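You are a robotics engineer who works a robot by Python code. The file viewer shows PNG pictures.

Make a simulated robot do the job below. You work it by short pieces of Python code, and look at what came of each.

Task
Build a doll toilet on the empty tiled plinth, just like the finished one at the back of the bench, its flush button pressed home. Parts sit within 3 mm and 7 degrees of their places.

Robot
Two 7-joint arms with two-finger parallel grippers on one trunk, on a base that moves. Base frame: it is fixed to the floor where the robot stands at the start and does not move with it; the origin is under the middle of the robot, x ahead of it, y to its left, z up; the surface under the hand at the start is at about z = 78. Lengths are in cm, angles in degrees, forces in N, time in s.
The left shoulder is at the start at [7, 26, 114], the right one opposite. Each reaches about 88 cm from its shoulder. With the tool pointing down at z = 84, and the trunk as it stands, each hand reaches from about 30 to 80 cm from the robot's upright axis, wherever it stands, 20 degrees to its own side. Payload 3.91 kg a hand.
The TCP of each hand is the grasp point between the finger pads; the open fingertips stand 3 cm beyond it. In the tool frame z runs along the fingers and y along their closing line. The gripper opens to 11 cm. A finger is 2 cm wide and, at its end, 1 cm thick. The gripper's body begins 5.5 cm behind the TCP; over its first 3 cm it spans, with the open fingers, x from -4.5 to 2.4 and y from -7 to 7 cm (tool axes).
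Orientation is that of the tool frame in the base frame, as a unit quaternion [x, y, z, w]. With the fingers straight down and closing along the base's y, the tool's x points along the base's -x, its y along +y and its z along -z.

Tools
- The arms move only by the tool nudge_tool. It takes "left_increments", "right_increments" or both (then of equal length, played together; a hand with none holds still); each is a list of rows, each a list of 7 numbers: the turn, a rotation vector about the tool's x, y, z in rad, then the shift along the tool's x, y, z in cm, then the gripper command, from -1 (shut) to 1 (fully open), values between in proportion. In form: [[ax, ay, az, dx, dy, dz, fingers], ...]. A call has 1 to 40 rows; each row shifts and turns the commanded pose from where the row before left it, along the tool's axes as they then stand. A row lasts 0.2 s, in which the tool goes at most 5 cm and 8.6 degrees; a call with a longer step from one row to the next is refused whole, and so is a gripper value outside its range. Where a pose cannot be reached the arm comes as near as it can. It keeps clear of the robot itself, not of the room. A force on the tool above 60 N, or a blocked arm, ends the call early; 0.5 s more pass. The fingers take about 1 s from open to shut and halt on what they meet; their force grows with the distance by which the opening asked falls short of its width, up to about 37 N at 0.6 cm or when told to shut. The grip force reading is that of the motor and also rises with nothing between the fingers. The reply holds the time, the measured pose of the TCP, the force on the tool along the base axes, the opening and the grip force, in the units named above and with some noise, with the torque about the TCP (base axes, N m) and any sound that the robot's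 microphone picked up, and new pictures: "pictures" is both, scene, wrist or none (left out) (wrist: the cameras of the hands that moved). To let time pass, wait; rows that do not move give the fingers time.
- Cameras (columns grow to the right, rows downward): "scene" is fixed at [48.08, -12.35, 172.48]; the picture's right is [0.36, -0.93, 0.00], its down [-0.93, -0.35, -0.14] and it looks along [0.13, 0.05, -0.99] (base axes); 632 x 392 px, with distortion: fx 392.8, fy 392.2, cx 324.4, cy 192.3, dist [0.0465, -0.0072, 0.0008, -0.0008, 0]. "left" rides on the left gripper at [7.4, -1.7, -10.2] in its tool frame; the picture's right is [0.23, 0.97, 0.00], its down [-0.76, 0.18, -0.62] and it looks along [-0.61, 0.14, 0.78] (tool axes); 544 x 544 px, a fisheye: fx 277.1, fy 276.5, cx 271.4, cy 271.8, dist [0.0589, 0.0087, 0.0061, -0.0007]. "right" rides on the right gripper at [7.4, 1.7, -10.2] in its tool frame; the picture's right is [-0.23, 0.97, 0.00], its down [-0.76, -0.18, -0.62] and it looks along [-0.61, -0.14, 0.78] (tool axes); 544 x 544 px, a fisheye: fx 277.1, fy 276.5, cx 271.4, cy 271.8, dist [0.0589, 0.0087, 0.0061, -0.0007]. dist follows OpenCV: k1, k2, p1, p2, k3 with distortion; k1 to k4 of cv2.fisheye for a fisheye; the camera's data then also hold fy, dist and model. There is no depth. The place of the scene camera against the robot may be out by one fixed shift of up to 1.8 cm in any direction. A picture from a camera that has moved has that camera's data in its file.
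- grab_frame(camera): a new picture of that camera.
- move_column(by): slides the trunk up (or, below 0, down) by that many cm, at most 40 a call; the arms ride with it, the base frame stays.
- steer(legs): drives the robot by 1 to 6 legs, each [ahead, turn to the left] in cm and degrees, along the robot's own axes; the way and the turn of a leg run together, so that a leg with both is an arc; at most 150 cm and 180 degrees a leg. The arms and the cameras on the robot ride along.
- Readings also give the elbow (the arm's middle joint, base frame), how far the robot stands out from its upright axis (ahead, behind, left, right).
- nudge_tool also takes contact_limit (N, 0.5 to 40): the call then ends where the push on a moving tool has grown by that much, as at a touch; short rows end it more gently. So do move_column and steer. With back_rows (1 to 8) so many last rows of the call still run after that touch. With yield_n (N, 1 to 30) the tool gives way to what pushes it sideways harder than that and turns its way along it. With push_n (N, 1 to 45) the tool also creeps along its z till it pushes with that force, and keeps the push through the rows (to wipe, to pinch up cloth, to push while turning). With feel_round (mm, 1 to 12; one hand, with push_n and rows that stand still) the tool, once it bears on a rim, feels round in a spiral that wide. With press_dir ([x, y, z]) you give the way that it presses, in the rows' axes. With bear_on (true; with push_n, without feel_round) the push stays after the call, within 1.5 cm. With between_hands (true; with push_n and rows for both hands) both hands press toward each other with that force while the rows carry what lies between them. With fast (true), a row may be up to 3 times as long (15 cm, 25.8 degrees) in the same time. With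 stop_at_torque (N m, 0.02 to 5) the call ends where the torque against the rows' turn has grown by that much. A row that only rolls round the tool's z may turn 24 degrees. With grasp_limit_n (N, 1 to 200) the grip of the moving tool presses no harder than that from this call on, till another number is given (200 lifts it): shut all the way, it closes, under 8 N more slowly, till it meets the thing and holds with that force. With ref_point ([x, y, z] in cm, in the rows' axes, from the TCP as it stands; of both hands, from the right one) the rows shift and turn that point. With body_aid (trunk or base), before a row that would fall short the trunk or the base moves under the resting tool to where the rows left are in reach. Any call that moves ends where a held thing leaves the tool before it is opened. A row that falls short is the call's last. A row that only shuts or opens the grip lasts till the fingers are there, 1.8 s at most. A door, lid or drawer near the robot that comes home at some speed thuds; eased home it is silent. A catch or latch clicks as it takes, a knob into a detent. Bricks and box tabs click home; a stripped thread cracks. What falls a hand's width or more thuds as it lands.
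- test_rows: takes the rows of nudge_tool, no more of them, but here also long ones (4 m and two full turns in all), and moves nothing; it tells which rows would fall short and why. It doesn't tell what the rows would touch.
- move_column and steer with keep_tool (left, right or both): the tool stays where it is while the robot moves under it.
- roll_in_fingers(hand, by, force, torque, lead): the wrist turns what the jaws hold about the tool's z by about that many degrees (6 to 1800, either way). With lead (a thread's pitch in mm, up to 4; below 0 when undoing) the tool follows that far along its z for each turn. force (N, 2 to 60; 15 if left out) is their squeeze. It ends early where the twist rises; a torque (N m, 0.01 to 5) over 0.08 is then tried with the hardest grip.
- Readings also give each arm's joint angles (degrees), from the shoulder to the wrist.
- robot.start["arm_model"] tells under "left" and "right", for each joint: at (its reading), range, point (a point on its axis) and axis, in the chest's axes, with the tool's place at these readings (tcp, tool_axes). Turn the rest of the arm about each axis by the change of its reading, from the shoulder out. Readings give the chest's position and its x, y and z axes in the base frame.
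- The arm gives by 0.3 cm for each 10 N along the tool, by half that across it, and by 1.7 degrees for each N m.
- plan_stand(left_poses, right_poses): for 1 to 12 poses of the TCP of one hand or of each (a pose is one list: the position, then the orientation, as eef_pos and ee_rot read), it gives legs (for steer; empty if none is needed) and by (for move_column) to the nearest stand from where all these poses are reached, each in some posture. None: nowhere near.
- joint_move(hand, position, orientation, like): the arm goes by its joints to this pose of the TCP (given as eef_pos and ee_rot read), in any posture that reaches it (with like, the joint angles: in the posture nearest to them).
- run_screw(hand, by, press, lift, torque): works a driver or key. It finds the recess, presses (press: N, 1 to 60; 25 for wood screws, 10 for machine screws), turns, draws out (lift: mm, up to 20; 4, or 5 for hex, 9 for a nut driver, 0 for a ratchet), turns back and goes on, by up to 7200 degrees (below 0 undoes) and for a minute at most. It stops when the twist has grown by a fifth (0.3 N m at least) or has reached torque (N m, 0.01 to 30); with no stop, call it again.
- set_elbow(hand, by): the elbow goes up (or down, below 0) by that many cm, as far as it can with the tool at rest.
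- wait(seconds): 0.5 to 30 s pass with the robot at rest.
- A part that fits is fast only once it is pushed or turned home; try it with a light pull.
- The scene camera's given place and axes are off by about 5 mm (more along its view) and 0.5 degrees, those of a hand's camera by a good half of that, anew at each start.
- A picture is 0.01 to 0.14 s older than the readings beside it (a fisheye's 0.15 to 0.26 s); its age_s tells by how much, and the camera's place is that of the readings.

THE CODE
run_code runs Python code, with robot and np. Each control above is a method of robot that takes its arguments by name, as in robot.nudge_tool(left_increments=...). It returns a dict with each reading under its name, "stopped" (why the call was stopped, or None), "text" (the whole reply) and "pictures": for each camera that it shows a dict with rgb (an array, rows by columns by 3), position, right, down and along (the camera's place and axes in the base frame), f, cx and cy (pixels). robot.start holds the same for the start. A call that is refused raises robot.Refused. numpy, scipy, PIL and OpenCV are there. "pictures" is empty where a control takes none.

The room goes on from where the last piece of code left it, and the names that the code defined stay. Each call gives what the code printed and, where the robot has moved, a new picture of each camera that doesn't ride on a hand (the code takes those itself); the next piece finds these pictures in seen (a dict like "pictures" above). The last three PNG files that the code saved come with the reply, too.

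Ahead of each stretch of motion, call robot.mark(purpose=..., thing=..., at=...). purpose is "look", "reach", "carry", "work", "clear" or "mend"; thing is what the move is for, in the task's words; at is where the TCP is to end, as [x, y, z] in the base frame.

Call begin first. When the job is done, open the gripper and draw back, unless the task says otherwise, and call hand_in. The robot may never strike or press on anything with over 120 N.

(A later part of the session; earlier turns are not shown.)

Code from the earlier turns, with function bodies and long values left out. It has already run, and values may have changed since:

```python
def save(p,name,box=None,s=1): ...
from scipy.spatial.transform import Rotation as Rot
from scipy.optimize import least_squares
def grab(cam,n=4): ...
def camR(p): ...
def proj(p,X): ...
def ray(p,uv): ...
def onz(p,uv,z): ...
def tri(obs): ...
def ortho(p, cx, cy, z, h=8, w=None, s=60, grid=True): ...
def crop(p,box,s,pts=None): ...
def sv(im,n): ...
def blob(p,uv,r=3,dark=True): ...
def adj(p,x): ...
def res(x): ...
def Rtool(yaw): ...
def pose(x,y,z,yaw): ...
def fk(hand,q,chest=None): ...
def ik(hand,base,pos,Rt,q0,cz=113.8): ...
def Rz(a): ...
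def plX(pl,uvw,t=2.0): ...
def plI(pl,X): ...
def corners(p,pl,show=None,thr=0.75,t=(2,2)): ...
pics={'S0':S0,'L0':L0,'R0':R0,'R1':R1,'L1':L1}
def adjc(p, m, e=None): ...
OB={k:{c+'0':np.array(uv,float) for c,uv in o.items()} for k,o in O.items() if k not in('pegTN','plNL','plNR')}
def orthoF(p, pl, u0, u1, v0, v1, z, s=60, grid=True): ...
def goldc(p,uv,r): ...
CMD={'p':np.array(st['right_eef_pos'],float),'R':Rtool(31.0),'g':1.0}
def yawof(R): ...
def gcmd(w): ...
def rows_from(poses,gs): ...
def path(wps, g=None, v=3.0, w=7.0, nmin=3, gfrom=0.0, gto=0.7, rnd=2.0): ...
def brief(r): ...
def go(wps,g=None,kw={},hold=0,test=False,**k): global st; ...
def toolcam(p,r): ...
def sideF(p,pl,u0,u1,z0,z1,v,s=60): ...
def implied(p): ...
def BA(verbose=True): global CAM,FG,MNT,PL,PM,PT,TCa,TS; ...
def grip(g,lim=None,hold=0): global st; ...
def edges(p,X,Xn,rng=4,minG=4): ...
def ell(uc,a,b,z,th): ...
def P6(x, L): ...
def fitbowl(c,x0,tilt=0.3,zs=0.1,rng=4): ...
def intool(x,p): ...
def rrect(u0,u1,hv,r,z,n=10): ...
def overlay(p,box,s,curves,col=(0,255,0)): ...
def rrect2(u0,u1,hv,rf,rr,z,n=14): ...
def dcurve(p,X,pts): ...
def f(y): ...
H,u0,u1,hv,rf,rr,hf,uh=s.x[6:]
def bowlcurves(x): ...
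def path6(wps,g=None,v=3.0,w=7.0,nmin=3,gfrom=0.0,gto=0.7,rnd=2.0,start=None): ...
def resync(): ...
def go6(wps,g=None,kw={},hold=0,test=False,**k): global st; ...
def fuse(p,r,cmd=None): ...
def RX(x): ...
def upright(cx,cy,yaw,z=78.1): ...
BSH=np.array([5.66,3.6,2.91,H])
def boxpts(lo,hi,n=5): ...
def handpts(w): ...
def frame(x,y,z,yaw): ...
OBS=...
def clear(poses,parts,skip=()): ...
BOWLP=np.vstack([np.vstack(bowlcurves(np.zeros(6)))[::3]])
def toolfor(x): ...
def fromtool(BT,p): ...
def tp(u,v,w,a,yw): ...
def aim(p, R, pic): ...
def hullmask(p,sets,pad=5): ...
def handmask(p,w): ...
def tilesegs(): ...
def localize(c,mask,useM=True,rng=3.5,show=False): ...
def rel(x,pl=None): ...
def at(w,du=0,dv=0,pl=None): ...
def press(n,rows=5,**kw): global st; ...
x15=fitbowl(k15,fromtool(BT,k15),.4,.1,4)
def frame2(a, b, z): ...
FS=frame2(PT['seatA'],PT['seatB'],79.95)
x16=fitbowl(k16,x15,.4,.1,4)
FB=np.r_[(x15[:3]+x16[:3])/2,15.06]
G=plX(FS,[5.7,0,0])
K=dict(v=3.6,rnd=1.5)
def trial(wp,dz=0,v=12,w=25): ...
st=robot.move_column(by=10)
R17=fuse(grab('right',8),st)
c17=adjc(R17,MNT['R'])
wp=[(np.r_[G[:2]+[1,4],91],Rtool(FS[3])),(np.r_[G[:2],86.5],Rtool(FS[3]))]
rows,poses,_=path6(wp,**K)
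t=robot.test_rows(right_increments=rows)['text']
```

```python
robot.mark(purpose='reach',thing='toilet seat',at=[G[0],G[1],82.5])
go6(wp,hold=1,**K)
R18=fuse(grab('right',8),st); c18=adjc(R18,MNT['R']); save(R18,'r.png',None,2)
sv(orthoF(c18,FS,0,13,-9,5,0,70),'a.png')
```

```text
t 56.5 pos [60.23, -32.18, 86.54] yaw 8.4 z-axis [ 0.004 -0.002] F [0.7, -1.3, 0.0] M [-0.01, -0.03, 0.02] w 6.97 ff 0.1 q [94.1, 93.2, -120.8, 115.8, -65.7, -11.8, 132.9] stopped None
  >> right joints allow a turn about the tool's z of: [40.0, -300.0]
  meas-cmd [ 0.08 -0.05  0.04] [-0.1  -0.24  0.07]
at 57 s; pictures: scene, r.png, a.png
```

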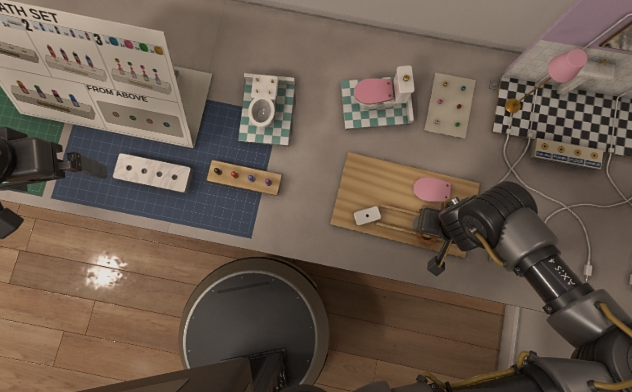

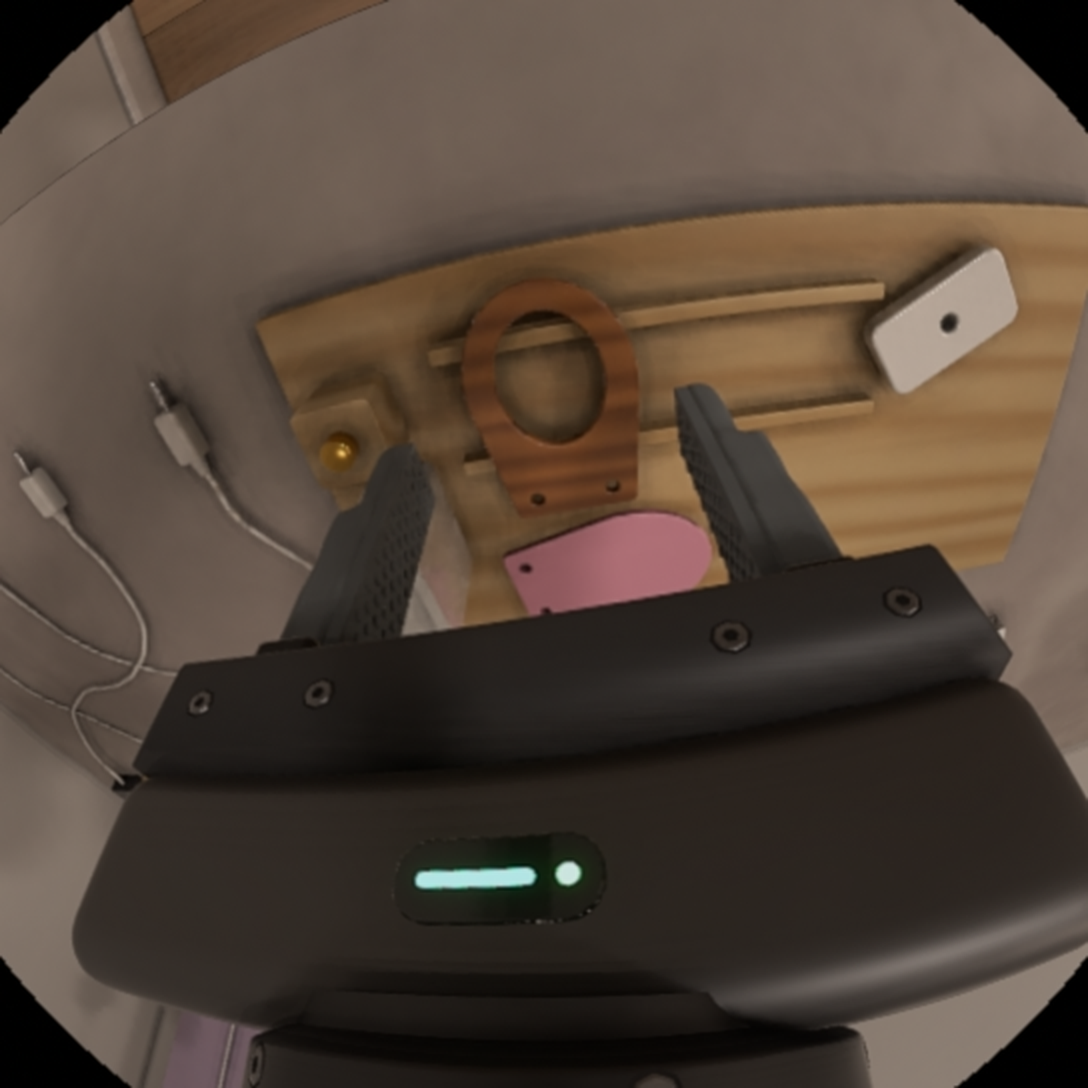

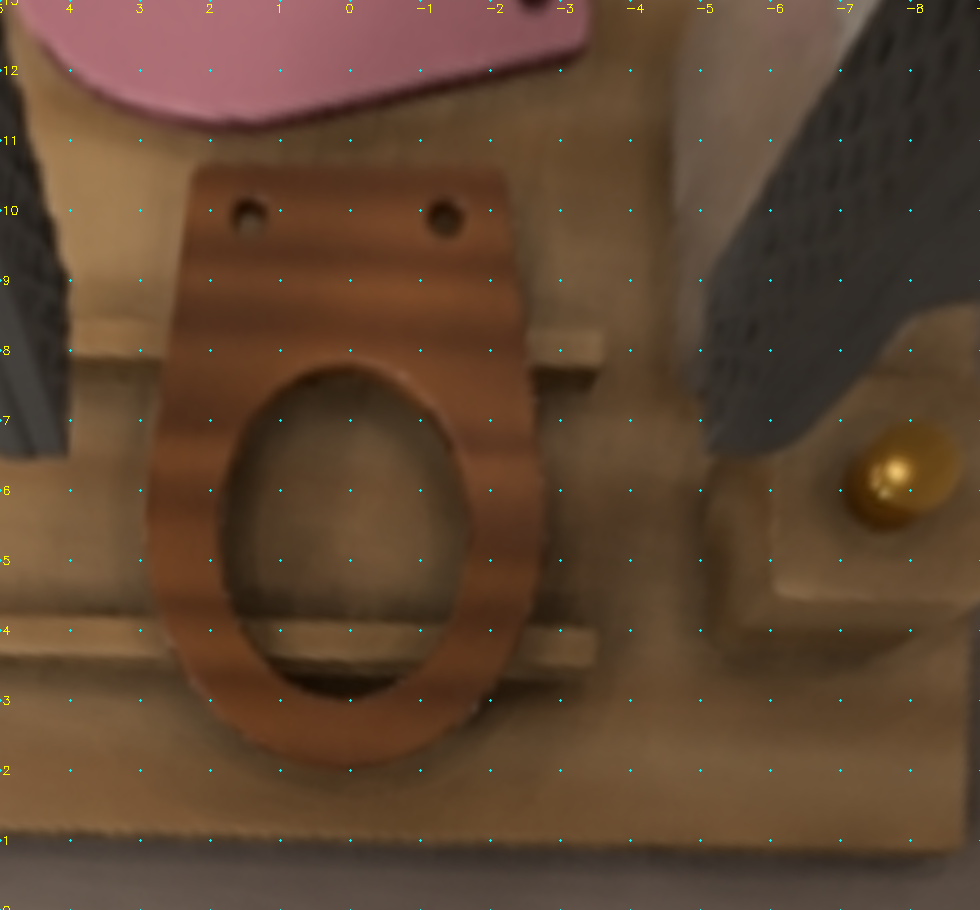

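```python
pics['R18']=R18
OB['tlid']['R18']=blob(R18,(474.5,161.2),7)
def holefit(c,X,r=.25,rng=2.0):
    # centre of a round hole's top edge, in the picture
    th=np.linspace(0,2*np.pi,24,endpoint=False); X=np.array(X,float); z=X[2]
    for it in range(4):
        circ=lambda X,r:np.c_[X[0]+r*np.cos(th),X[1]+r*np.sin(th),np.full(24,z)]
        uv,nn,ok=edges(c,circ(X,r),circ(X,r+.05),rng,2)
        s=least_squares(lambda y:np.r_[((proj(c,circ(y[:2],y[2]))-uv)*nn).sum(1)[ok],(y[2]-r)*5],np.r_[X[:2],r],loss='soft_l1',f_scale=.3); X[:2]=s.x[:2]; r=s.x[2]
    return proj(c,X),r
for k,uv in (('seatA',(306.7,243)),('seatB',(269,249.3)),('pinkN',(262.7,283.8))):
    X=onz(c18,uv,PT[k][2]); OB[k]['R18'],r=holefit(c18,X); print(k,OB[k]['R18'].round(1),round(r,3))
OB['trayNR']={'R0':np.array([221.7,183.9]),'R18':np.array([128.6,161])}
OB['trayFL']['R18']=np.array([501.5,280.5])
BA()
FS=frame2(PT['seatA'],PT['seatB'],(PT['seatA'][2]+PT['seatB'][2])/2); print(FS)
def seatoutline(sh,z=0):
    uc,a,b,ur,vr=sh
    th=np.radians(np.linspace(88,272,40)); E=np.c_[uc+a*np.cos(th),b*np.sin(th),np.full(40,z)]
    t=np.linspace(.2,.9,8)[:,None]; e0=np.array([uc+a*np.cos(np.radians(80)),b*np.sin(np.radians(80)),z]); e1=np.array([ur,vr,z])
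    return [E,e0+t*(e1-e0),(e0+t*(e1-e0))*[1,-1,1],np.c_[np.full(8,ur),np.linspace(-1.8,1.8,8),np.full(8,z)]]
def inner(ish,z=0): return ell(*ish,z,np.linspace(0,2*np.pi,40))
SSH=np.array([5.63,3.53,2.83,10.65,2.2]); ISH=np.array([5.42,2.35,1.78])
def fitflat(c,x0,sh,ish=None,free=False,mask=None,tilt=.3,zs=.1,rng=3,holes=True,show=None):
    x=np.array(x0,float); sh=np.array(sh,float); ish0=ish
    for it in range(4):
        def curves(sh,ish): return seatoutline(sh)+([inner(ish)] if ish is not None else [])
        Cs=curves(sh,ish); Cn=curves(sh+[0,.1,.1,.1,.1],None if ish is None else ish+[0,.1,.1]); E=[]
        for a,b in zip(Cs,Cn):
            uv,nn,ok=edges(c,P6(x,a),P6(x,b),rng if it<2 else 2,2.0)
            if mask is not None:
                q=np.clip(np.round(uv).astype(int),0,543); ok&=mask[q[:,1],q[:,0]]==0
            E.append((uv,nn,ok))
        HL=np.array([[9.97,1.4,0],[9.97,-1.4,0]]); hp=np.array([holefit(c,X)[0] for X in P6(x,HL)]) if holes else None
        def f(y):
            s_=y[6:11] if free else sh; i_=(y[11:] if free and ish is not None else ish)
            r=[((proj(c,P6(y[:6],a))-uv)*nn).sum(1)[ok]*.6 for a,(uv,nn,ok) in zip(curves(s_,i_),E)]
            if holes: r.append((proj(c,P6(y[:6],HL))-hp).ravel()*2)
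            return np.concatenate(r+[.3*(y[4:6]-x0[4:6])/tilt,[.3*(y[2]-x0[2])/zs]])
        s=least_squares(f,np.r_[x,sh,[] if ish is None else ish] if free else x,loss='soft_l1',f_scale=.3); x=s.x[:6]
        if free: sh=s.x[6:11]; ish=None if ish is None else s.x[11:]
    print('flat',x.round(2),'med',np.median(np.abs(s.fun)).round(2),'n',len(s.fun),(sh.round(2),ish) if free else '')
    return (x,sh,ish) if free else x
def flatcurves(x,sh,ish=None):
    th=np.linspace(0,6.3,20)
    return [P6(x,a) for a in seatoutline(sh)+([inner(ish)] if ish is not None else [])+[np.c_[9.97+.25*np.cos(th),v+.25*np.sin(th),0*th] for v in(-1.4,1.4)]]
xs,SSH,ISH=fitflat(CAM['R18'],np.r_[FS,0,0],SSH,ISH,True,tilt=.05,zs=.01)
sv(overlay(CAM['R18'],(215,125,345,275),7,flatcurves(xs,SSH,ISH)),'a.png')
```

```text
seatA [306.  242.5] 0.264
seatB [268.6 249.2] 0.249
pinkN [262.4 283.8] 0.231
fing [[-0.5, -0.2], [0.1, 0.7], [0.1, 0.3], [0.3, -0.5]]
fing [[0.2, -0.1], [0.4, 0.3], [-0.1, 0.1], [-0.7, -0.4]]
S0 P 0.13; S0 M 0.1; L0 P 0.09; R1 P 0.13; R1 M 0.18; L1 P 0.15; R2 M 0.17; R3 M 0.19; R5 P 0.1; R5 M 0.14; L5 P 0.15; 
S [-0.72 -0.73  1.48 -0.52 -0.26  0.  ]
L [-0.18 -0.05  0.59  0.06 -0.07  0.08]
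R [-0.11  0.33  0.02 -0.41  0.05 -0.24]
L0 [ 0.13  0.03 -0.11  0.   -0.07  0.04]
R0 [-0.04  0.   -0.    0.01  0.05 -0.  ]
R1 [-0.03 -0.06  0.05  0.04 -0.02  0.03]
L1 [-0.08 -0.15  0.04 -0.07  0.01 -0.1 ]
R2 [ 0.    0.02  0.02  0.05 -0.03 -0.41]
R3 [ 0.01  0.01 -0.06  0.02  0.05  0.03]
R5 [-0.02  0.06 -0.01  0.09  0.02  0.01]
L5 [ 0.05  0.03 -0.    0.01  0.05  0.02]
R6 [ 0.  0. -0. -0.  0.  0.]
R18 [ 0.03 -0.01  0.04 -0.12  0.02  0.09]
PL [65.4  11.28 79.34 15.23] PM [ 81.13  -3.25  79.34 -64.46] FG [0.978 2.96  0.095] cam in tool [  7.16   1.55 -10.39]
tlid [ 57.89 -18.    79.81]; seatA [ 64.15 -30.11  79.91]; seatB [ 64.55 -32.89  79.9 ]; pinkN [ 68.65 -33.79  79.1 ]; pinkF [ 71.39 -33.13  79.12]; tank [ 66.05 -37.81  83.28]; button [ 61.05 -39.15  81.34]; trayNL [ 52.99 -10.55  78.53]; trayFL [70.75 -8.39 78.59]; trayFR [ 74.64 -40.18  78.63]; rackNL [52.28 20.23 79.46]; rackFL [57.16 21.02 79.4 ]; rackFR [59.86  4.32 79.11]; rackNR [54.95  3.55 79.15]; h1 [48.52 37.84 80.31]; h2 [49.1 34.3 80.3]; h3 [49.68 30.76 80.27]; h4 [50.26 27.2  80.25]; tN [ 63.42 -14.14  85.62]; tF [ 66.81 -13.7   85.59]; hN [ 64.04 -16.79  85.85]; hF [ 66.84 -16.44  85.87]; trayNR [ 57.01 -42.32  78.41]; [ 54.48109319 -32.93859029  79.90509934   8.27336471]
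flat [ 54.46 -32.86  79.91   7.83  -0.    -0.  ] med 0.14 n 111 (array([ 5.63,  3.47,  2.86, 10.73,  2.24]), array([5.47797998, 2.39959785, 1.81193139]))
at 57 s; pictures: a.png
```

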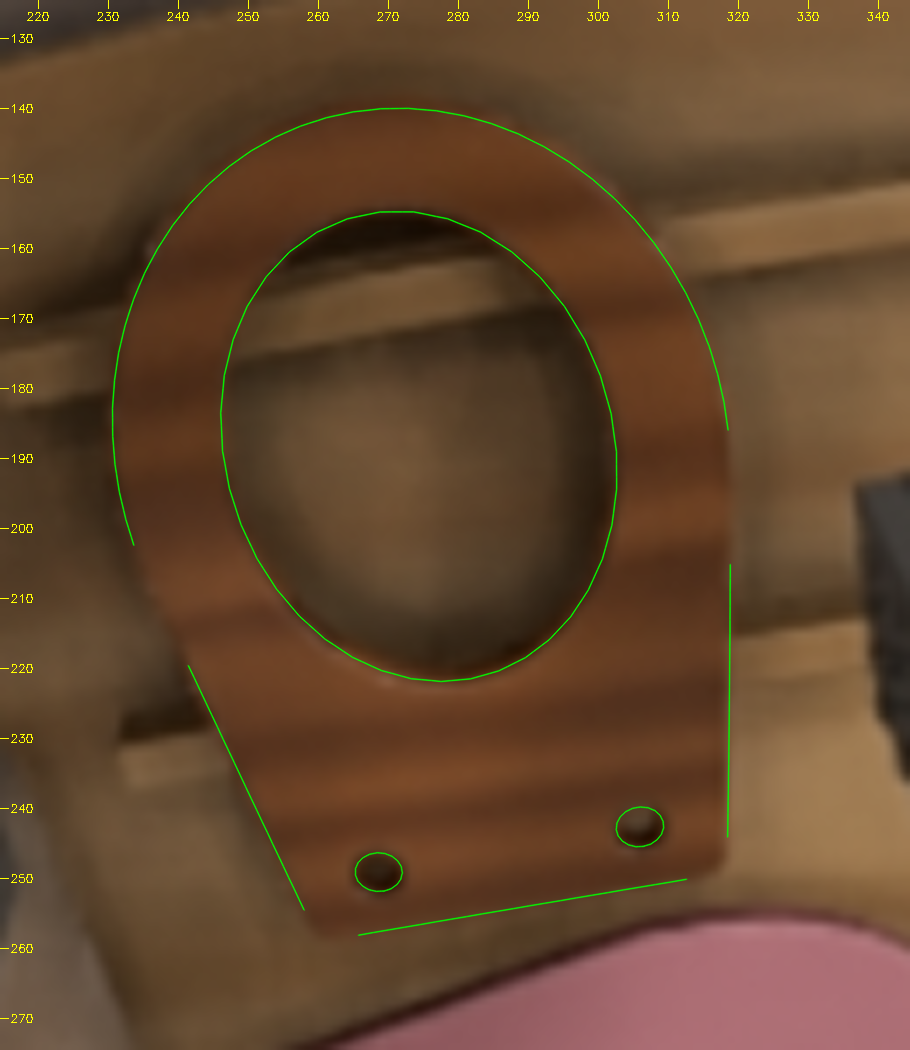

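```python
def withtool(c,p):
    q=dict(c); q['tR']=Rot.from_matrix(camR(c).T@camR(TCa)); q['tp']=c['position']-q['tR'].apply(TCa['position']); return q
k18=withtool(CAM['R18'],R18)
G=P6(xs,[[5.6,0,2.96-.47]])[0]; print(G)
robot.mark(purpose='reach',thing='toilet seat',at=list(G))
go6([aim(G,Rtool(xs[3]),k18)],g=gcmd(6.6),v=1.4,gto=1,hold=1)
R19=fuse(grab('right',8),st,1); c19=adjc(R19,MNT['R'])
x19=fitflat(c19,xs,SSH,ISH,mask=handmask(c19,6.6),tilt=.1,zs=.3)
B=intool(x19,c19); print('seat in tool',B[0].round(2),B[1].as_matrix().round(3))
sv(overlay(c19,(170,120,380,320),5,flatcurves(x19,SSH,ISH)),'a.png')
```

```text
[ 60.01164404 -32.09924138  82.39610974]
t 58.3 pos [59.83, -31.92, 82.47] yaw 7.8 z-axis [-0.002 -0.   ] F [0.2, 0.5, 0.4] M [0.0, 0.03, -0.05] w 6.59 ff 0.0 q [88.1, 89.3, -125.5, 112.0, -54.7, -13.1, 131.7] stopped None
  >> right joints allow a turn about the tool's z of: [40.0, -300.0]
  meas-cmd [-0.06  0.1   0.1 ] [-0.23 -0.08  0.1 ]
flat [ 54.32 -32.72  80.01   7.68  -0.09  -0.  ] med 0.17 n 96 
seat in tool [5.63 0.02 2.38] [[-1.    -0.001  0.004]
 [-0.001  1.     0.002]
 [-0.004  0.002 -1.   ]]
at 58 s; pictures: scene, a.png
```

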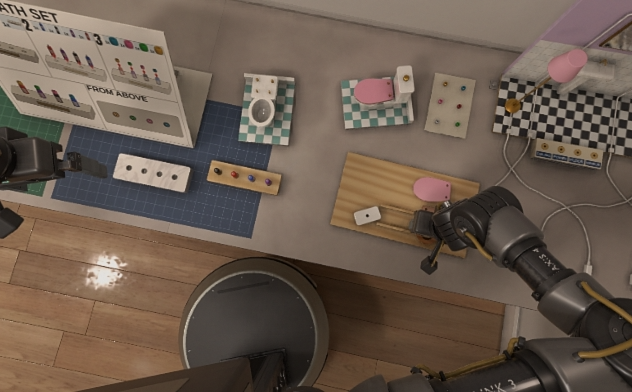

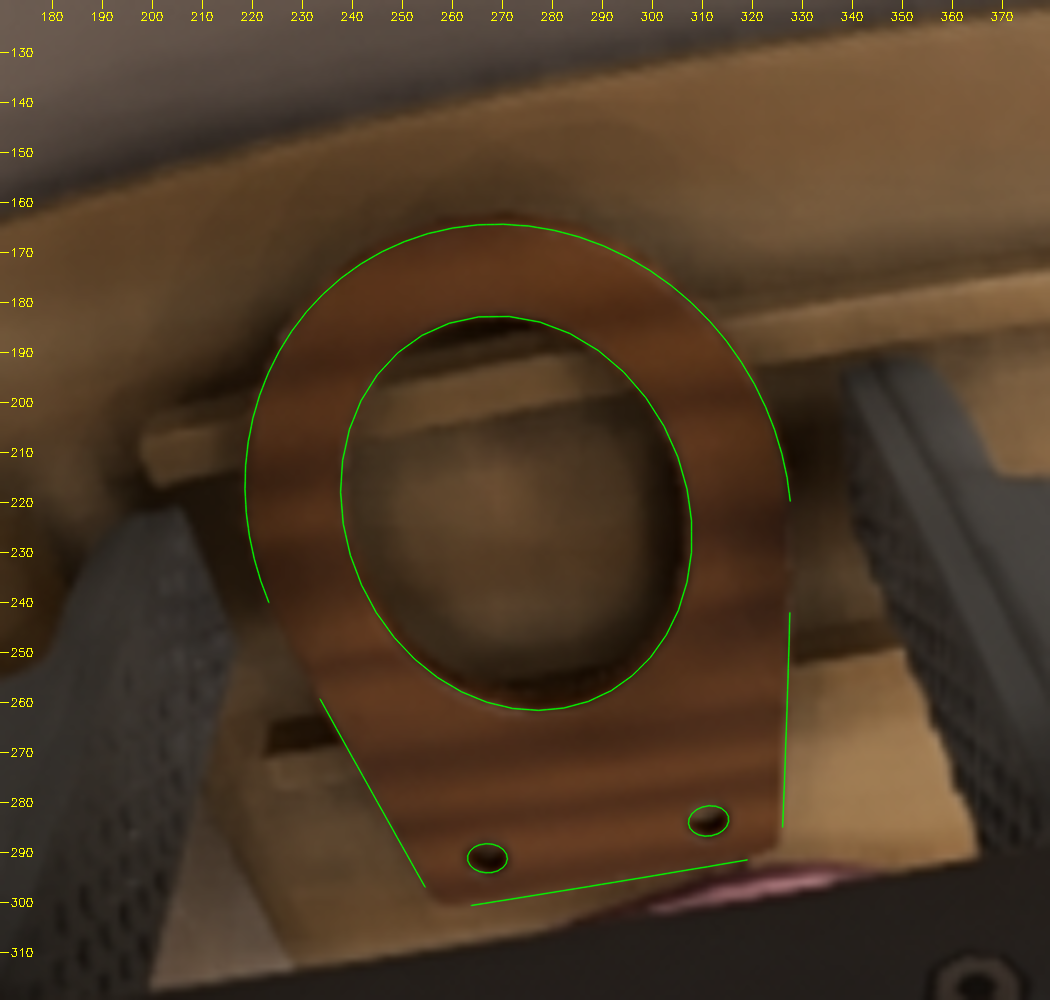

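```python
grip(-1,15,hold=1)
R20=fuse(grab('right',8),st,1); c20=adjc(R20,MNT['R'])
x20=fitflat(c20,x19,SSH,ISH,mask=handmask(c20,5.6),tilt=.5,zs=.1)
BT=intool(x20,c20); print('seat in tool',BT[0].round(2),BT[1].as_matrix().round(3))
sv(overlay(c20,(170,120,380,320),5,flatcurves(x20,SSH,ISH)),'a.png')
k17=localize(c17,hullmask(c17,[P6(np.r_[FB,0,0],BOWLP)],3)|handmask(c17,7.0))
x17=fitbowl(k17,np.r_[FB,0,0],.2,.1,3); print(rel(x17))
FB=np.r_[(x15[:3]+x16[:3]+x17[:3])/3,(x15[3]+x16[3]+x17[3])/3]; print(FB,rel(np.r_[FB,0,0]))
FLATP=np.vstack([np.vstack(seatoutline(SSH,z)) for z in(0,-.4)])
held=BT[1].apply(FLATP)+BT[0]
pT,RT=toolfor(at(H+.4+1.2+.8,pl=FB)); print(pT)
wp=[(CMD['p']+[0,0,4.5],CMD['R']),(np.array([64,-18,89.5]),Rtool(10)),(pT+[-1,-4,.8],RT),(pT,RT)]
K=dict(v=2.6,rnd=2)
rows,poses,_=path6(wp,**K); clear(poses,handpts(5.6)|{'seat':held}); t=robot.test_rows(right_increments=rows)['text']; print(len(rows),t)
```

```text
t 59.5 pos [59.81, -31.88, 82.49] yaw 7.8 z-axis [-0.002 -0.   ] F [0.1, -0.7, -0.7] M [0.02, -0.02, -0.02] w 5.72 ff 12.2 q [88.0, 89.3, -125.4, 112.1, -54.8, -13.1, 131.8] stopped None
  >> right joints allow a turn about the tool's z of: [40.0, -300.0]
flat [ 54.35 -32.75  79.94   8.07  -0.66   0.79] med 0.23 n 85 
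seat in tool [ 5.6  -0.03  2.47] [[-1.     0.006  0.014]
 [ 0.006  1.    -0.012]
 [-0.014 -0.012 -1.   ]]
localize [-0.09 -0.01 -0.03  0.12  0.17  0.04] n 230 15 med 0.09
bowl [ 6.542e+01  1.129e+01  7.941e+01  1.496e+01  1.000e-02 -1.000e-02] rms 0.22 67
(array([[ 6.317, -0.031,  0.07 ],
       [ 9.717, -0.047,  0.07 ],
       [ 9.988, -0.047,  6.617]]), np.float64(-0.27))
[65.42492867 11.27659506 79.42273549 15.02619958] (array([[ 6.319, -0.033,  0.082],
       [ 9.719, -0.045,  0.082],
       [ 9.989, -0.046,  6.629]]), np.float64(-0.21))
[70.85439383 12.76547309 90.7613196 ]
{('seat', 'pins'): (0.79, 22), ('fing', 'tray'): (1.16, 0), ('fing', 'block'): (1.3, 0), ('seat', 'tray'): (1.33, 0)}
23 every row is in reach
at 59 s; pictures: scene, a.png
```

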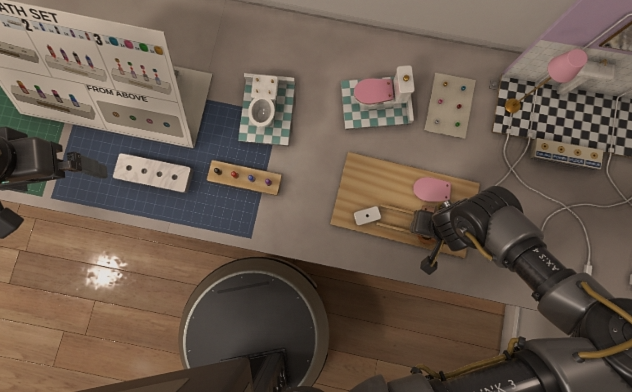

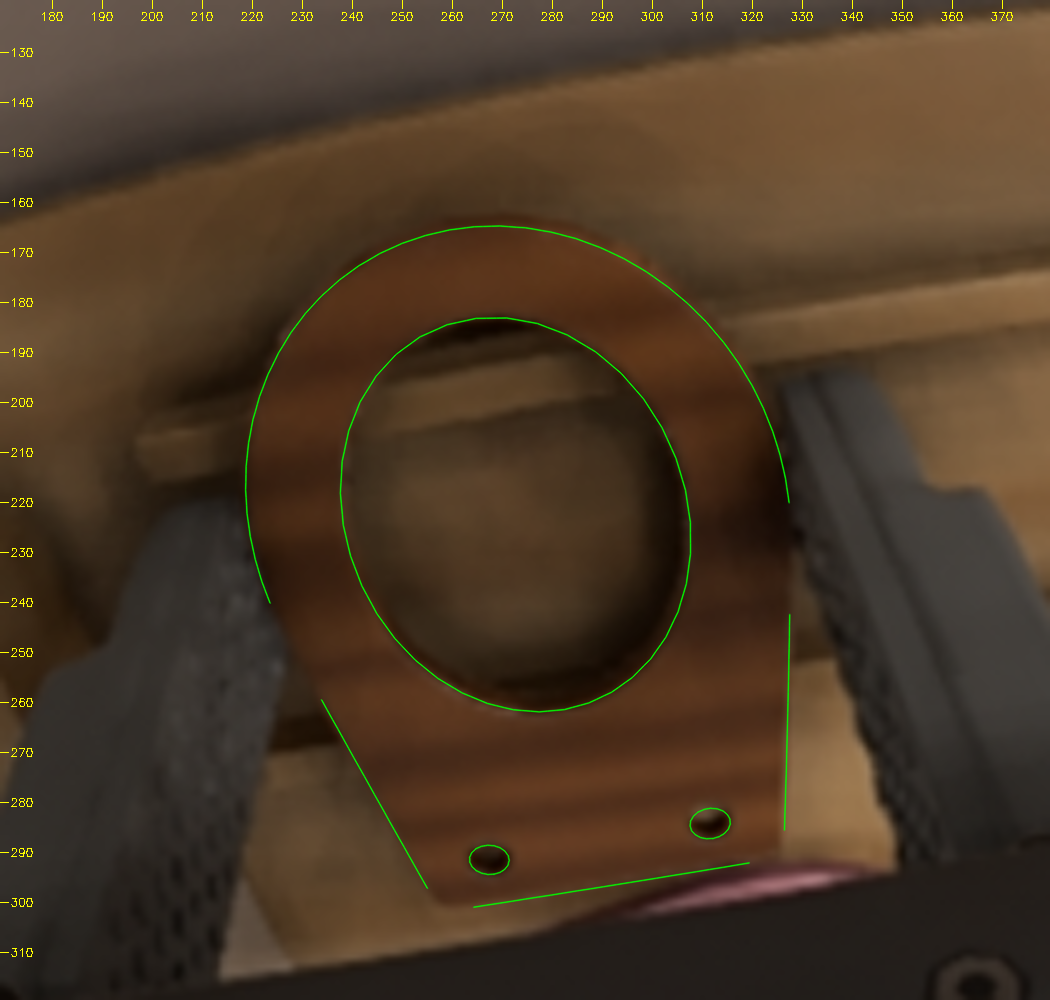

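```python
x20=fitflat(c20,x19,SSH,ISH,mask=handmask(c20,5.6),tilt=.05,zs=.1)
BT=intool(x20,c20); print('seat in tool',BT[0].round(2),BT[1].as_matrix().round(3))
pT,RT=toolfor(at(H+.4+1.2+.8,pl=FB))
wp=[(CMD['p']+[0,0,4.5],CMD['R']),(np.array([64,-18,89.5]),Rtool(10)),(pT+[-1,-4,.8],RT),(pT,RT)]
robot.mark(purpose='carry',thing='toilet seat',at=list(pT-[0,0,2]))
go6(wp,hold=1,**K)
R21=fuse(grab('right',8),st); c21=adjc(R21,MNT['R']); L21=grab('left',8)
save(R21,'r.png',None,2); sv(crop(L21,(20,150,130,260),9),'l.png')
```

```text
flat [ 5.433e+01 -3.274e+01  8.002e+01  8.070e+00 -1.000e-01  1.000e-02] med 0.18 n 85 
seat in tool [ 5.61 -0.03  2.39] [[-1.     0.006  0.004]
 [ 0.006  1.     0.002]
 [-0.004  0.002 -1.   ]]
t 64.3 pos [70.81, 12.72, 90.81] yaw 14.8 z-axis [ 0.002 -0.002] F [-0.3, -0.2, -0.2] M [-0.01, -0.02, 0.0] w 5.72 ff 11.8 q [91.2, 23.5, -108.9, 76.5, -72.3, 5.1, 159.7] stopped None
  >> right joints allow a turn about the tool's z of: [10.0, -350.0]
  meas-cmd [-0.04 -0.    0.08] [-0.12 -0.4   0.12]
at 64 s; pictures: scene, r.png, l.png
```

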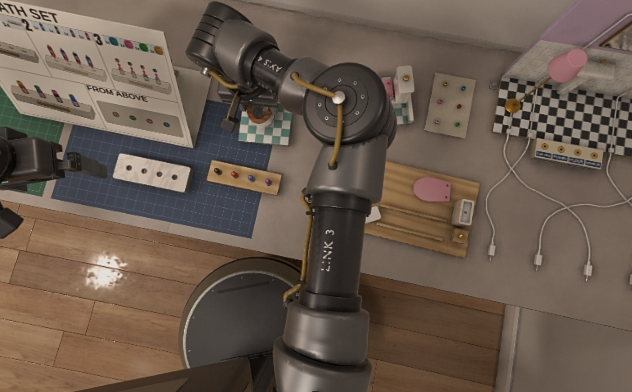

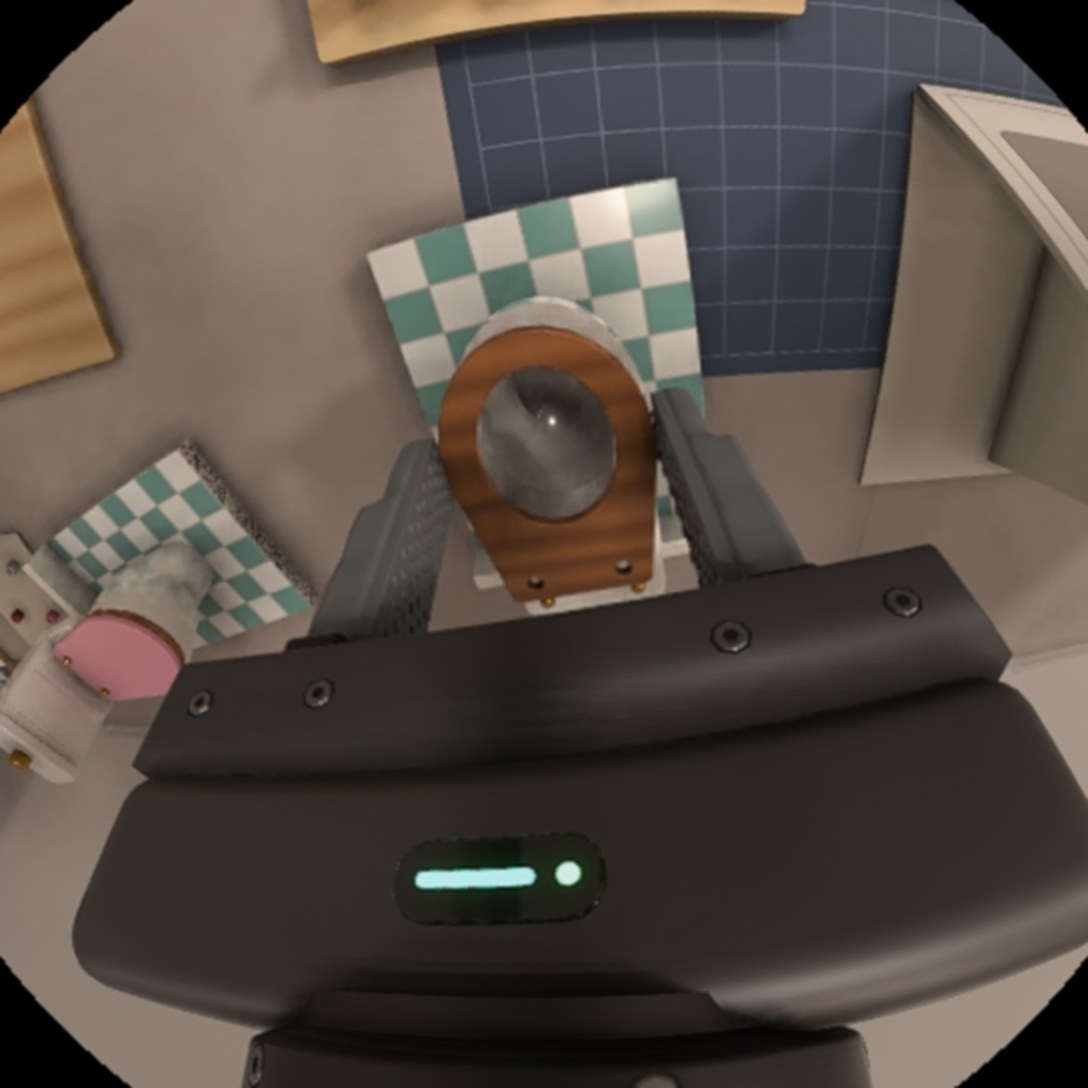

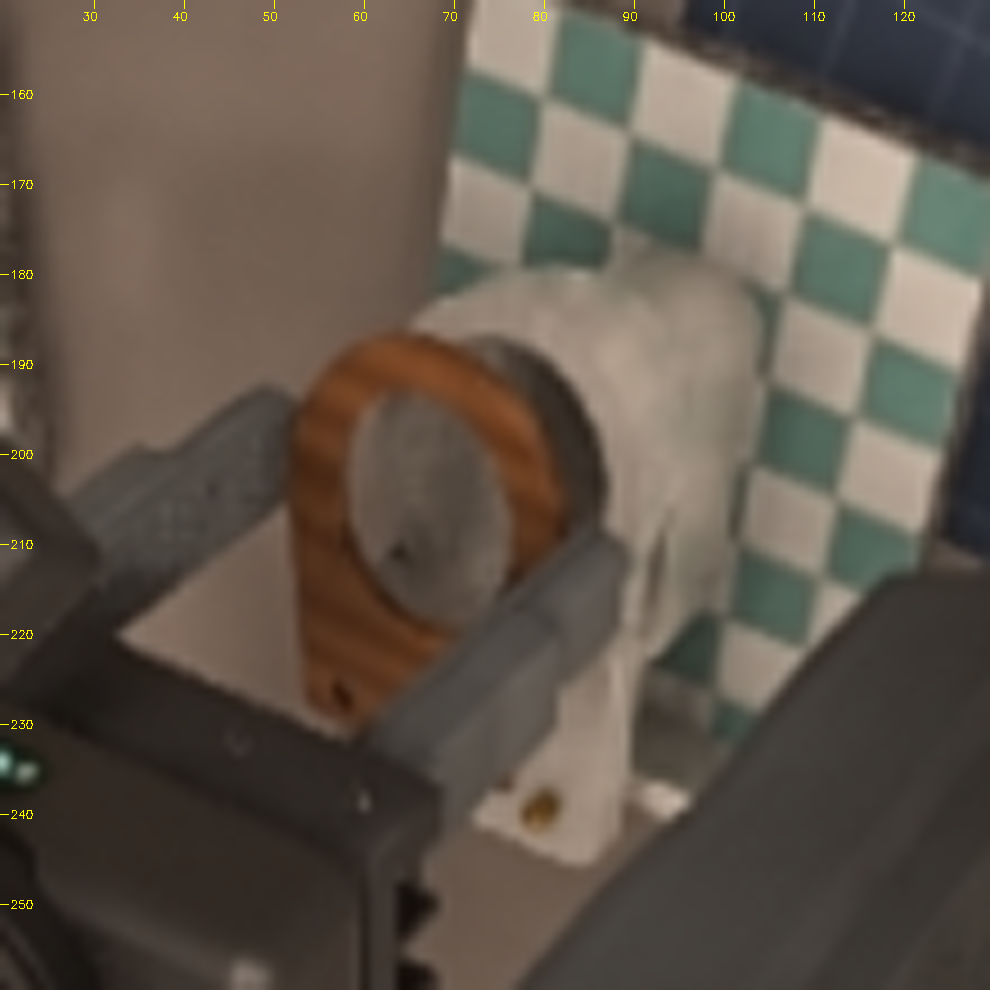

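```python
def fitflat2(c,x0,sh,ish=None,th=.4,mask=None,tilt=1.,zs=.1,rng=2.5,free=False,hw=2,thfree=False):
    x=np.array(x0,float); sh=np.array(sh,float)
    HL=np.array([[9.97,1.4,0],[9.97,-1.4,0]])
    def curves(sh,ish): return seatoutline(sh)+([inner(ish)] if ish is not None else [])
    for it in range(4):
        Cs=curves(sh,ish); Cn=curves(sh+[0,.1,.1,.1,.1],None if ish is None else ish-[0,.1,.1]); E=[];V=[]
        for a,b in zip(Cs,Cn):
            t=np.gradient(a,axis=0); n=np.c_[t[:,1],-t[:,0],0*t[:,0]]; n*=np.sign((n*(b-a)).sum(1))[:,None]; n/=np.linalg.norm(n,axis=1,keepdims=True)
            vis=((P6(x,a+n)-P6(x,a))*(c['position']-P6(x,a))).sum(1)>0; dz=np.outer(vis,[0,0,-1.]); V.append(dz)
            uv,nn,ok=edges(c,P6(x,a+dz*th),P6(x,a+dz*th+.1*n),rng if it<2 else 1.6,5)
            if mask is not None:
                q=np.clip(np.round(uv).astype(int),0,543); ok&=mask[q[:,1],q[:,0]]==0
            E.append((uv,nn,ok))
        hp=np.array([holefit(c,X)[0] for X in P6(x,HL)])
        def f(y):
            s_=y[7:12] if free else sh; i_=(y[12:] if free and ish is not None else ish)
            r=[((proj(c,P6(y[:6],a+dz*y[6]))-uv)*nn).sum(1)[ok]*.6 for a,dz,(uv,nn,ok) in zip(curves(s_,i_),V,E)]
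            r.append((proj(c,P6(y[:6],HL))-hp).ravel()*hw)
            zc=P6(y[:6],[[5.6,0,0]])[0,2]-P6(x0,[[5.6,0,0]])[0,2]
            return np.concatenate(r+[.3*(y[4:6]-x0[4:6])/[tilt,.2],[.3*zc/zs,(y[6]-th)*(3 if thfree else 300)]])
        s=least_squares(f,np.r_[x,th,sh,[] if ish is None else ish] if free else np.r_[x,th],loss='soft_l1',f_scale=.3); x=s.x[:6]; th=s.x[6]
        if free: sh=s.x[7:12]; ish=None if ish is None else s.x[12:]
    print('flat',x.round(2),'th',round(th,2),'med',np.median(np.abs(s.fun)).round(2),'n',len(s.fun),'holes',hp.round(1).tolist(),(sh.round(2),ish) if free else '')
    return (x,sh,ish) if free else x
def holesrel(x): return plI(FB,P6(x,[[9.97,1.4,0],[9.97,-1.4,0],[5.6,0,0]])).round(3).tolist(),round(x[3]-FB[3],2)
xp=fromtool(BT,c21)
hm_=handmask(c21,5.7)
m=hullmask(c21,[P6(np.r_[FB,0,0],BOWLP),P6(xp,FLATP)],3)|hm_
k21=localize(c21,m); xp=fromtool(BT,k21); print(holesrel(xp))
xa=fitflat2(k21,xp,SSH,ISH,mask=hm_); print(holesrel(xa))
xb,_,_=fitflat2(k21,xp,SSH,ISH,mask=hm_,free=True,tilt=.2,zs=.05,thfree=True); print(holesrel(xb))
Bp=np.r_[FB,0,0]
sv(overlay(k21,(205,140,345,315),6,flatcurves(xa,SSH,ISH)+[P6(Bp,[[12.68,v,H],[12.68,v,H+.75]]) for v in(-1.7,1.7)]+[P6(Bp,ell(*BSH,np.linspace(2,4.2,30)))]),'a.png')
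```

```text
localize [-0.1  -0.07  0.1   0.07  0.12  0.09] n 186 17 med 0.09
([[9.869, 1.349, 9.086], [9.881, -1.451, 9.093], [5.505, -0.07, 9.069]], np.float64(0.24))
flat [65.32 11.18 88.59 15.09  0.31 -0.23] th 0.4 med 0.18 n 90 holes [[311.4, 283.3], [267.3, 291.2]] 
([[9.845, 1.343, 9.102], [9.848, -1.457, 9.114], [5.476, -0.061, 9.132]], np.float64(0.06))
flat [65.33 11.2  88.45 14.98 -0.26 -0.26] th 0.16 med 0.07 n 75 holes [[311.3, 283.4], [267.3, 291.2]] (array([  5.57,   3.47,   2.84, 103.85, 374.46]), array([5.43555117, 2.34338704, 1.81740781]))
([[9.86, 1.342, 9.068], [9.858, -1.458, 9.081], [5.489, -0.054, 9.054]], np.float64(-0.04))
at 64 s; pictures: a.png
```

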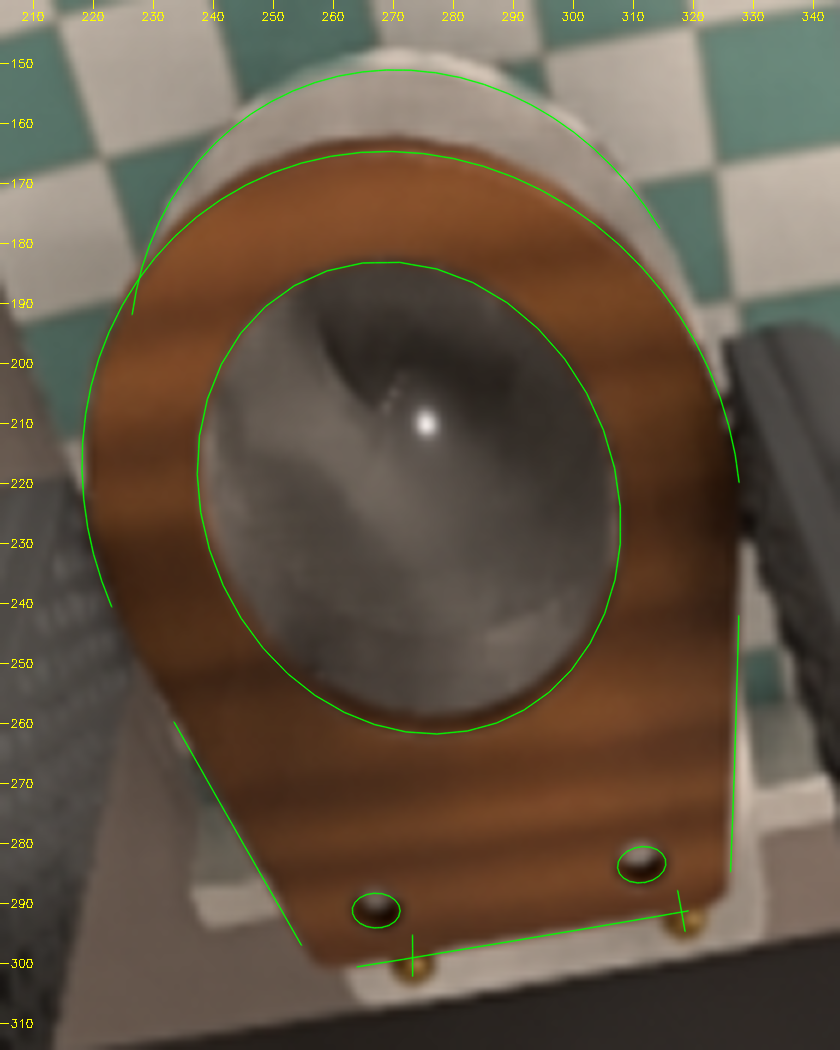

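```python
xm=xa.copy(); xm[4:]=[0,0]; xm[:3]+=P6(xa,[[9.97,0,0]])[0]-P6(xm,[[9.97,0,0]])[0]+Rz(FB[3])@[.01,0,-.02]
BT=intool(xm,k21)
go6([aim(*toolfor(at(8.45,pl=FB)),k21),aim(*toolfor(at(7.65,pl=FB)),k21)],kw={'contact_limit':3},v=.25,rnd=.1,hold=1)
R22=fuse(grab('right',8),st); c22=adjc(R22,MNT['R'])
xp=fromtool(BT,c22); m=hullmask(c22,[P6(Bp,BOWLP),P6(xp,FLATP)],3)|hm_
k22=localize(c22,m); xp=fromtool(BT,k22); print(holesrel(xp))
xa=fitflat2(k22,xp,SSH,ISH,mask=hm_,tilt=3); print(holesrel(xa))
sv(overlay(k22,(205,140,345,315),6,flatcurves(xp,SSH,ISH)[:5]),'a.png')
```

```text
t 67.1 pos [70.82, 12.99, 89.35] yaw 15.1 z-axis [-0.002 -0.002] F [0.2, -0.9, -0.2] M [0.01, -0.01, -0.02] w 5.72 ff 11.9 q [89.6, 22.7, -109.3, 74.2, -71.3, 5.0, 158.5] stopped None
  >> right joints allow a turn about the tool's z of: [20.0, -350.0]
  meas-cmd [-0.13  0.18  0.06] [-0.15 -0.17  0.42]
localize [-0.01 -0.03  0.08  0.1   0.14 -0.01] n 186 17 med 0.1
([[9.973, 1.603, 7.603], [9.974, -1.197, 7.6], [5.603, 0.201, 7.626]], np.float64(0.03))
flat [65.33 11.5  86.65 14.71 -4.9  -0.18] th 0.4 med 0.21 n 77 holes [[311.7, 287.9], [266.7, 295.4]] 
([[9.906, 1.585, 8.07], [9.89, -1.215, 8.078], [5.544, 0.209, 7.701]], np.float64(-0.32))
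at 67 s; pictures: scene, a.png
```

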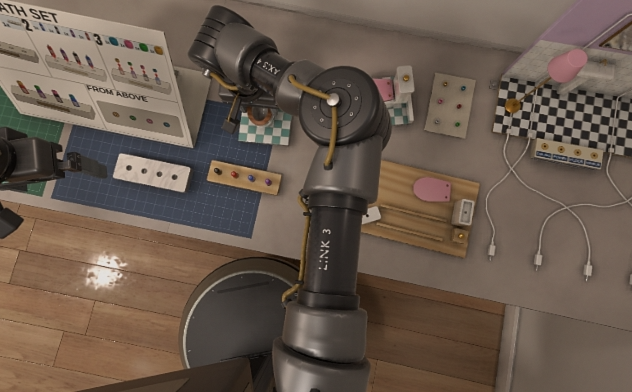

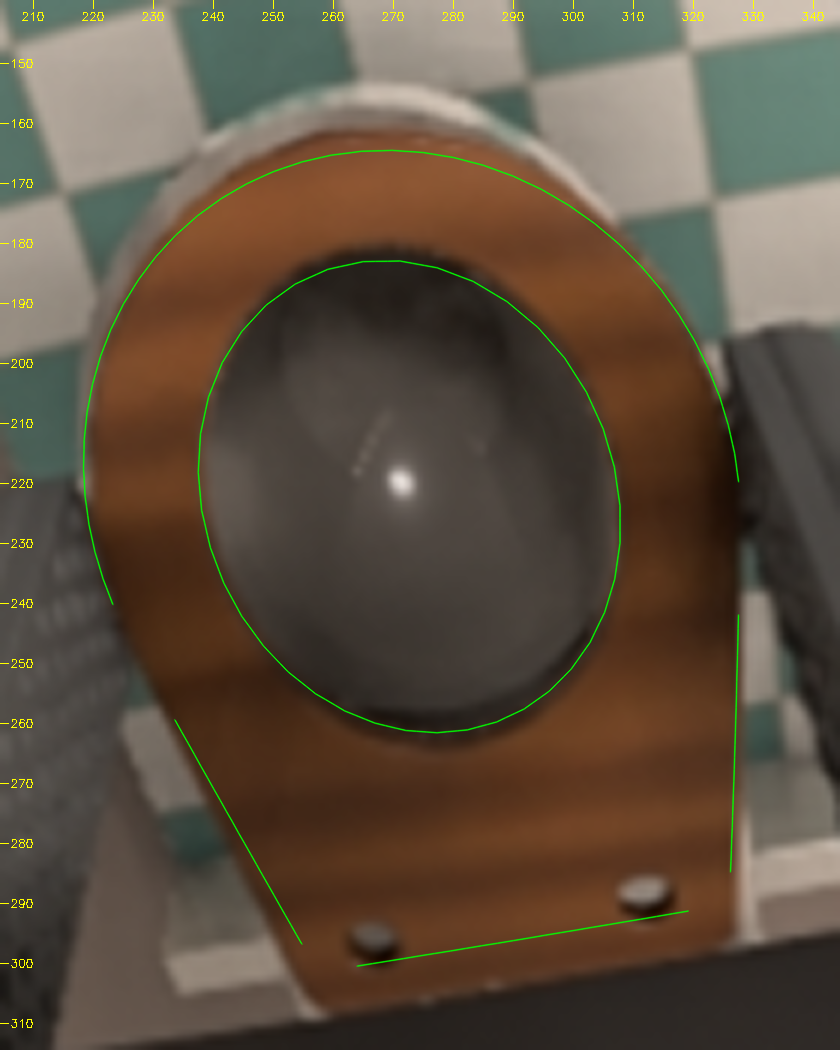

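```python
def shiftB(du,dv,dw,dyaw=0,**k):
    return go6([(CMD['p']+Rz(FB[3])@np.array([du,dv,dw]),Rot.from_euler('z',dyaw,degrees=True)*CMD['R'])],**k)
def seeseat(x0T,sh=None,ish=None,tilt=4,name='a.png',w=5.7):
    global kk,BT
    Rr=fuse(grab('right',6),st); c=adjc(Rr,MNT['R']); hm=handmask(c,w)
    xp=fromtool(x0T,c); m=hullmask(c,[P6(Bp,BOWLP),P6(xp,FLATP)],3)|hm
    kk=localize(c,m); xp=fromtool(x0T,kk)
    x=fitflat2(kk,xp,SSH if sh is None else sh,ISH if sh is None else ish,mask=hm,tilt=tilt,rng=4); print(holesrel(x))
    sv(overlay(kk,(205,140,345,315),6,flatcurves(x,SSH if sh is None else sh,ISH if sh is None else ish)[:-2]),name); return x,intool(x,kk)
B2=intool(xa,k22)
shiftB(.04,-.19,0,hold=2)
xa,B2=seeseat(B2)
```

```text
t 68.4 pos [70.97, 12.85, 89.44] yaw 15.1 z-axis [-0.004 -0.003] F [0.5, 0.7, 0.7] M [-0.01, 0.0, 0.02] w 5.72 ff 12.3 q [89.6, 23.0, -109.3, 74.3, -71.3, 5.0, 158.2] stopped None
  >> right joints allow a turn about the tool's z of: [20.0, -350.0]
  meas-cmd [-0.07  0.21  0.15] [-0.17 -0.06  0.42]
localize [-0.11 -0.03 -0.02  0.1   0.11 -0.01] n 186 17 med 0.11
flat [65.47 11.25 86.39 14.97 -6.69 -0.31] th 0.4 med 0.15 n 81 holes [[312.0, 288.5], [266.9, 297.0]] 
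([[9.939, 1.356, 8.118], [9.934, -1.444, 8.133], [5.596, -0.04, 7.616]], np.float64(-0.05))
at 68 s; pictures: scene, a.png
```

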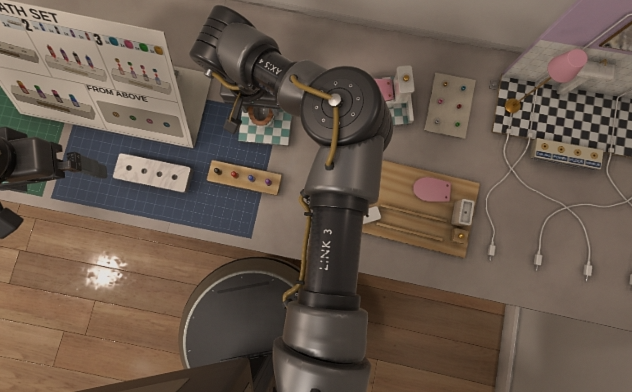

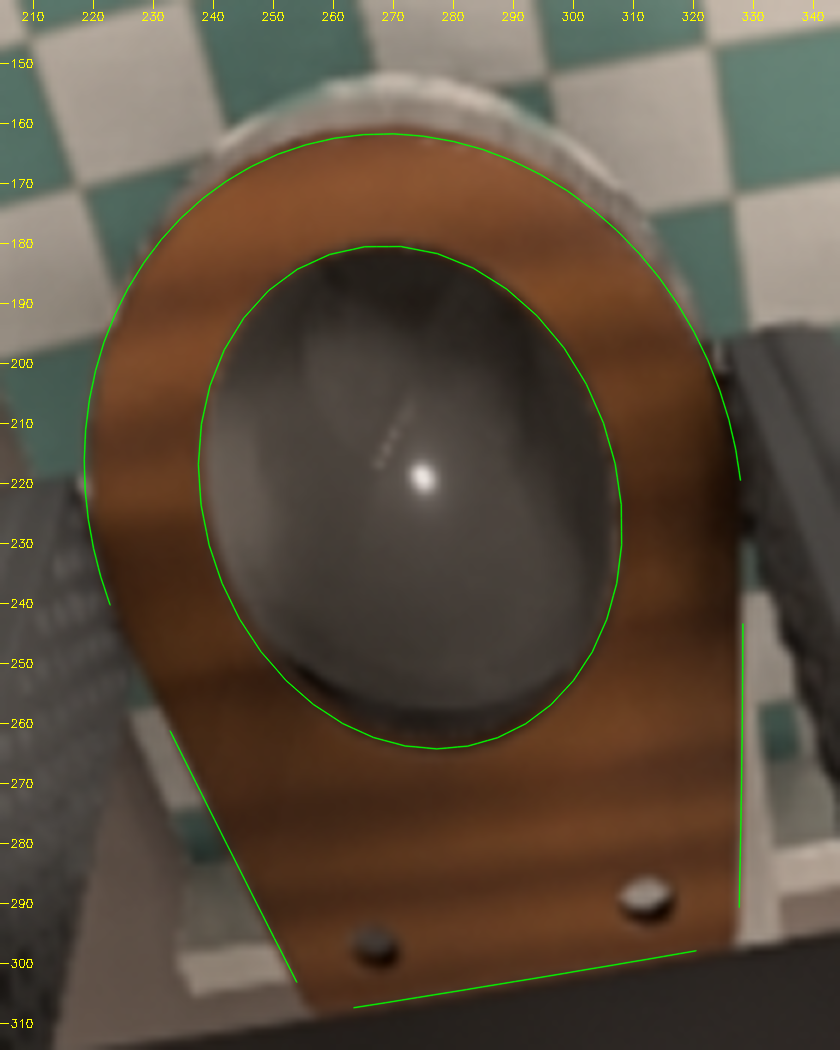

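```python
shiftB(0,.02,-.5,v=.2,hold=1)
xa,B2=seeseat(B2)
```

```text
t 69.9 pos [71.0, 12.79, 89.15] yaw 15.1 z-axis [-0.002 -0.002] F [-0.4, -1.2, 7.4] M [-0.04, 0.03, -0.04] w 5.72 ff 12.5 q [91.0, 22.7, -111.5, 75.0, -69.9, 6.4, 159.3] stopped None
  >> right joints allow a turn about the tool's z of: [20.0, -350.0]
  meas-cmd [-0.03  0.13  0.36] [-0.15 -0.17  0.42]
localize [-0.1  -0.08  0.07  0.1   0.14 -0.08] n 186 17 med 0.12
flat [65.4  11.28 86.45 14.85 -5.63 -0.39] th 0.4 med 0.15 n 84 holes [[312.1, 289.3], [266.7, 296.7]] 
([[9.904, 1.376, 8.001], [9.893, -1.424, 8.02], [5.55, -0.01, 7.581]], np.float64(-0.18))
at 70 s; pictures: scene, a.png
```

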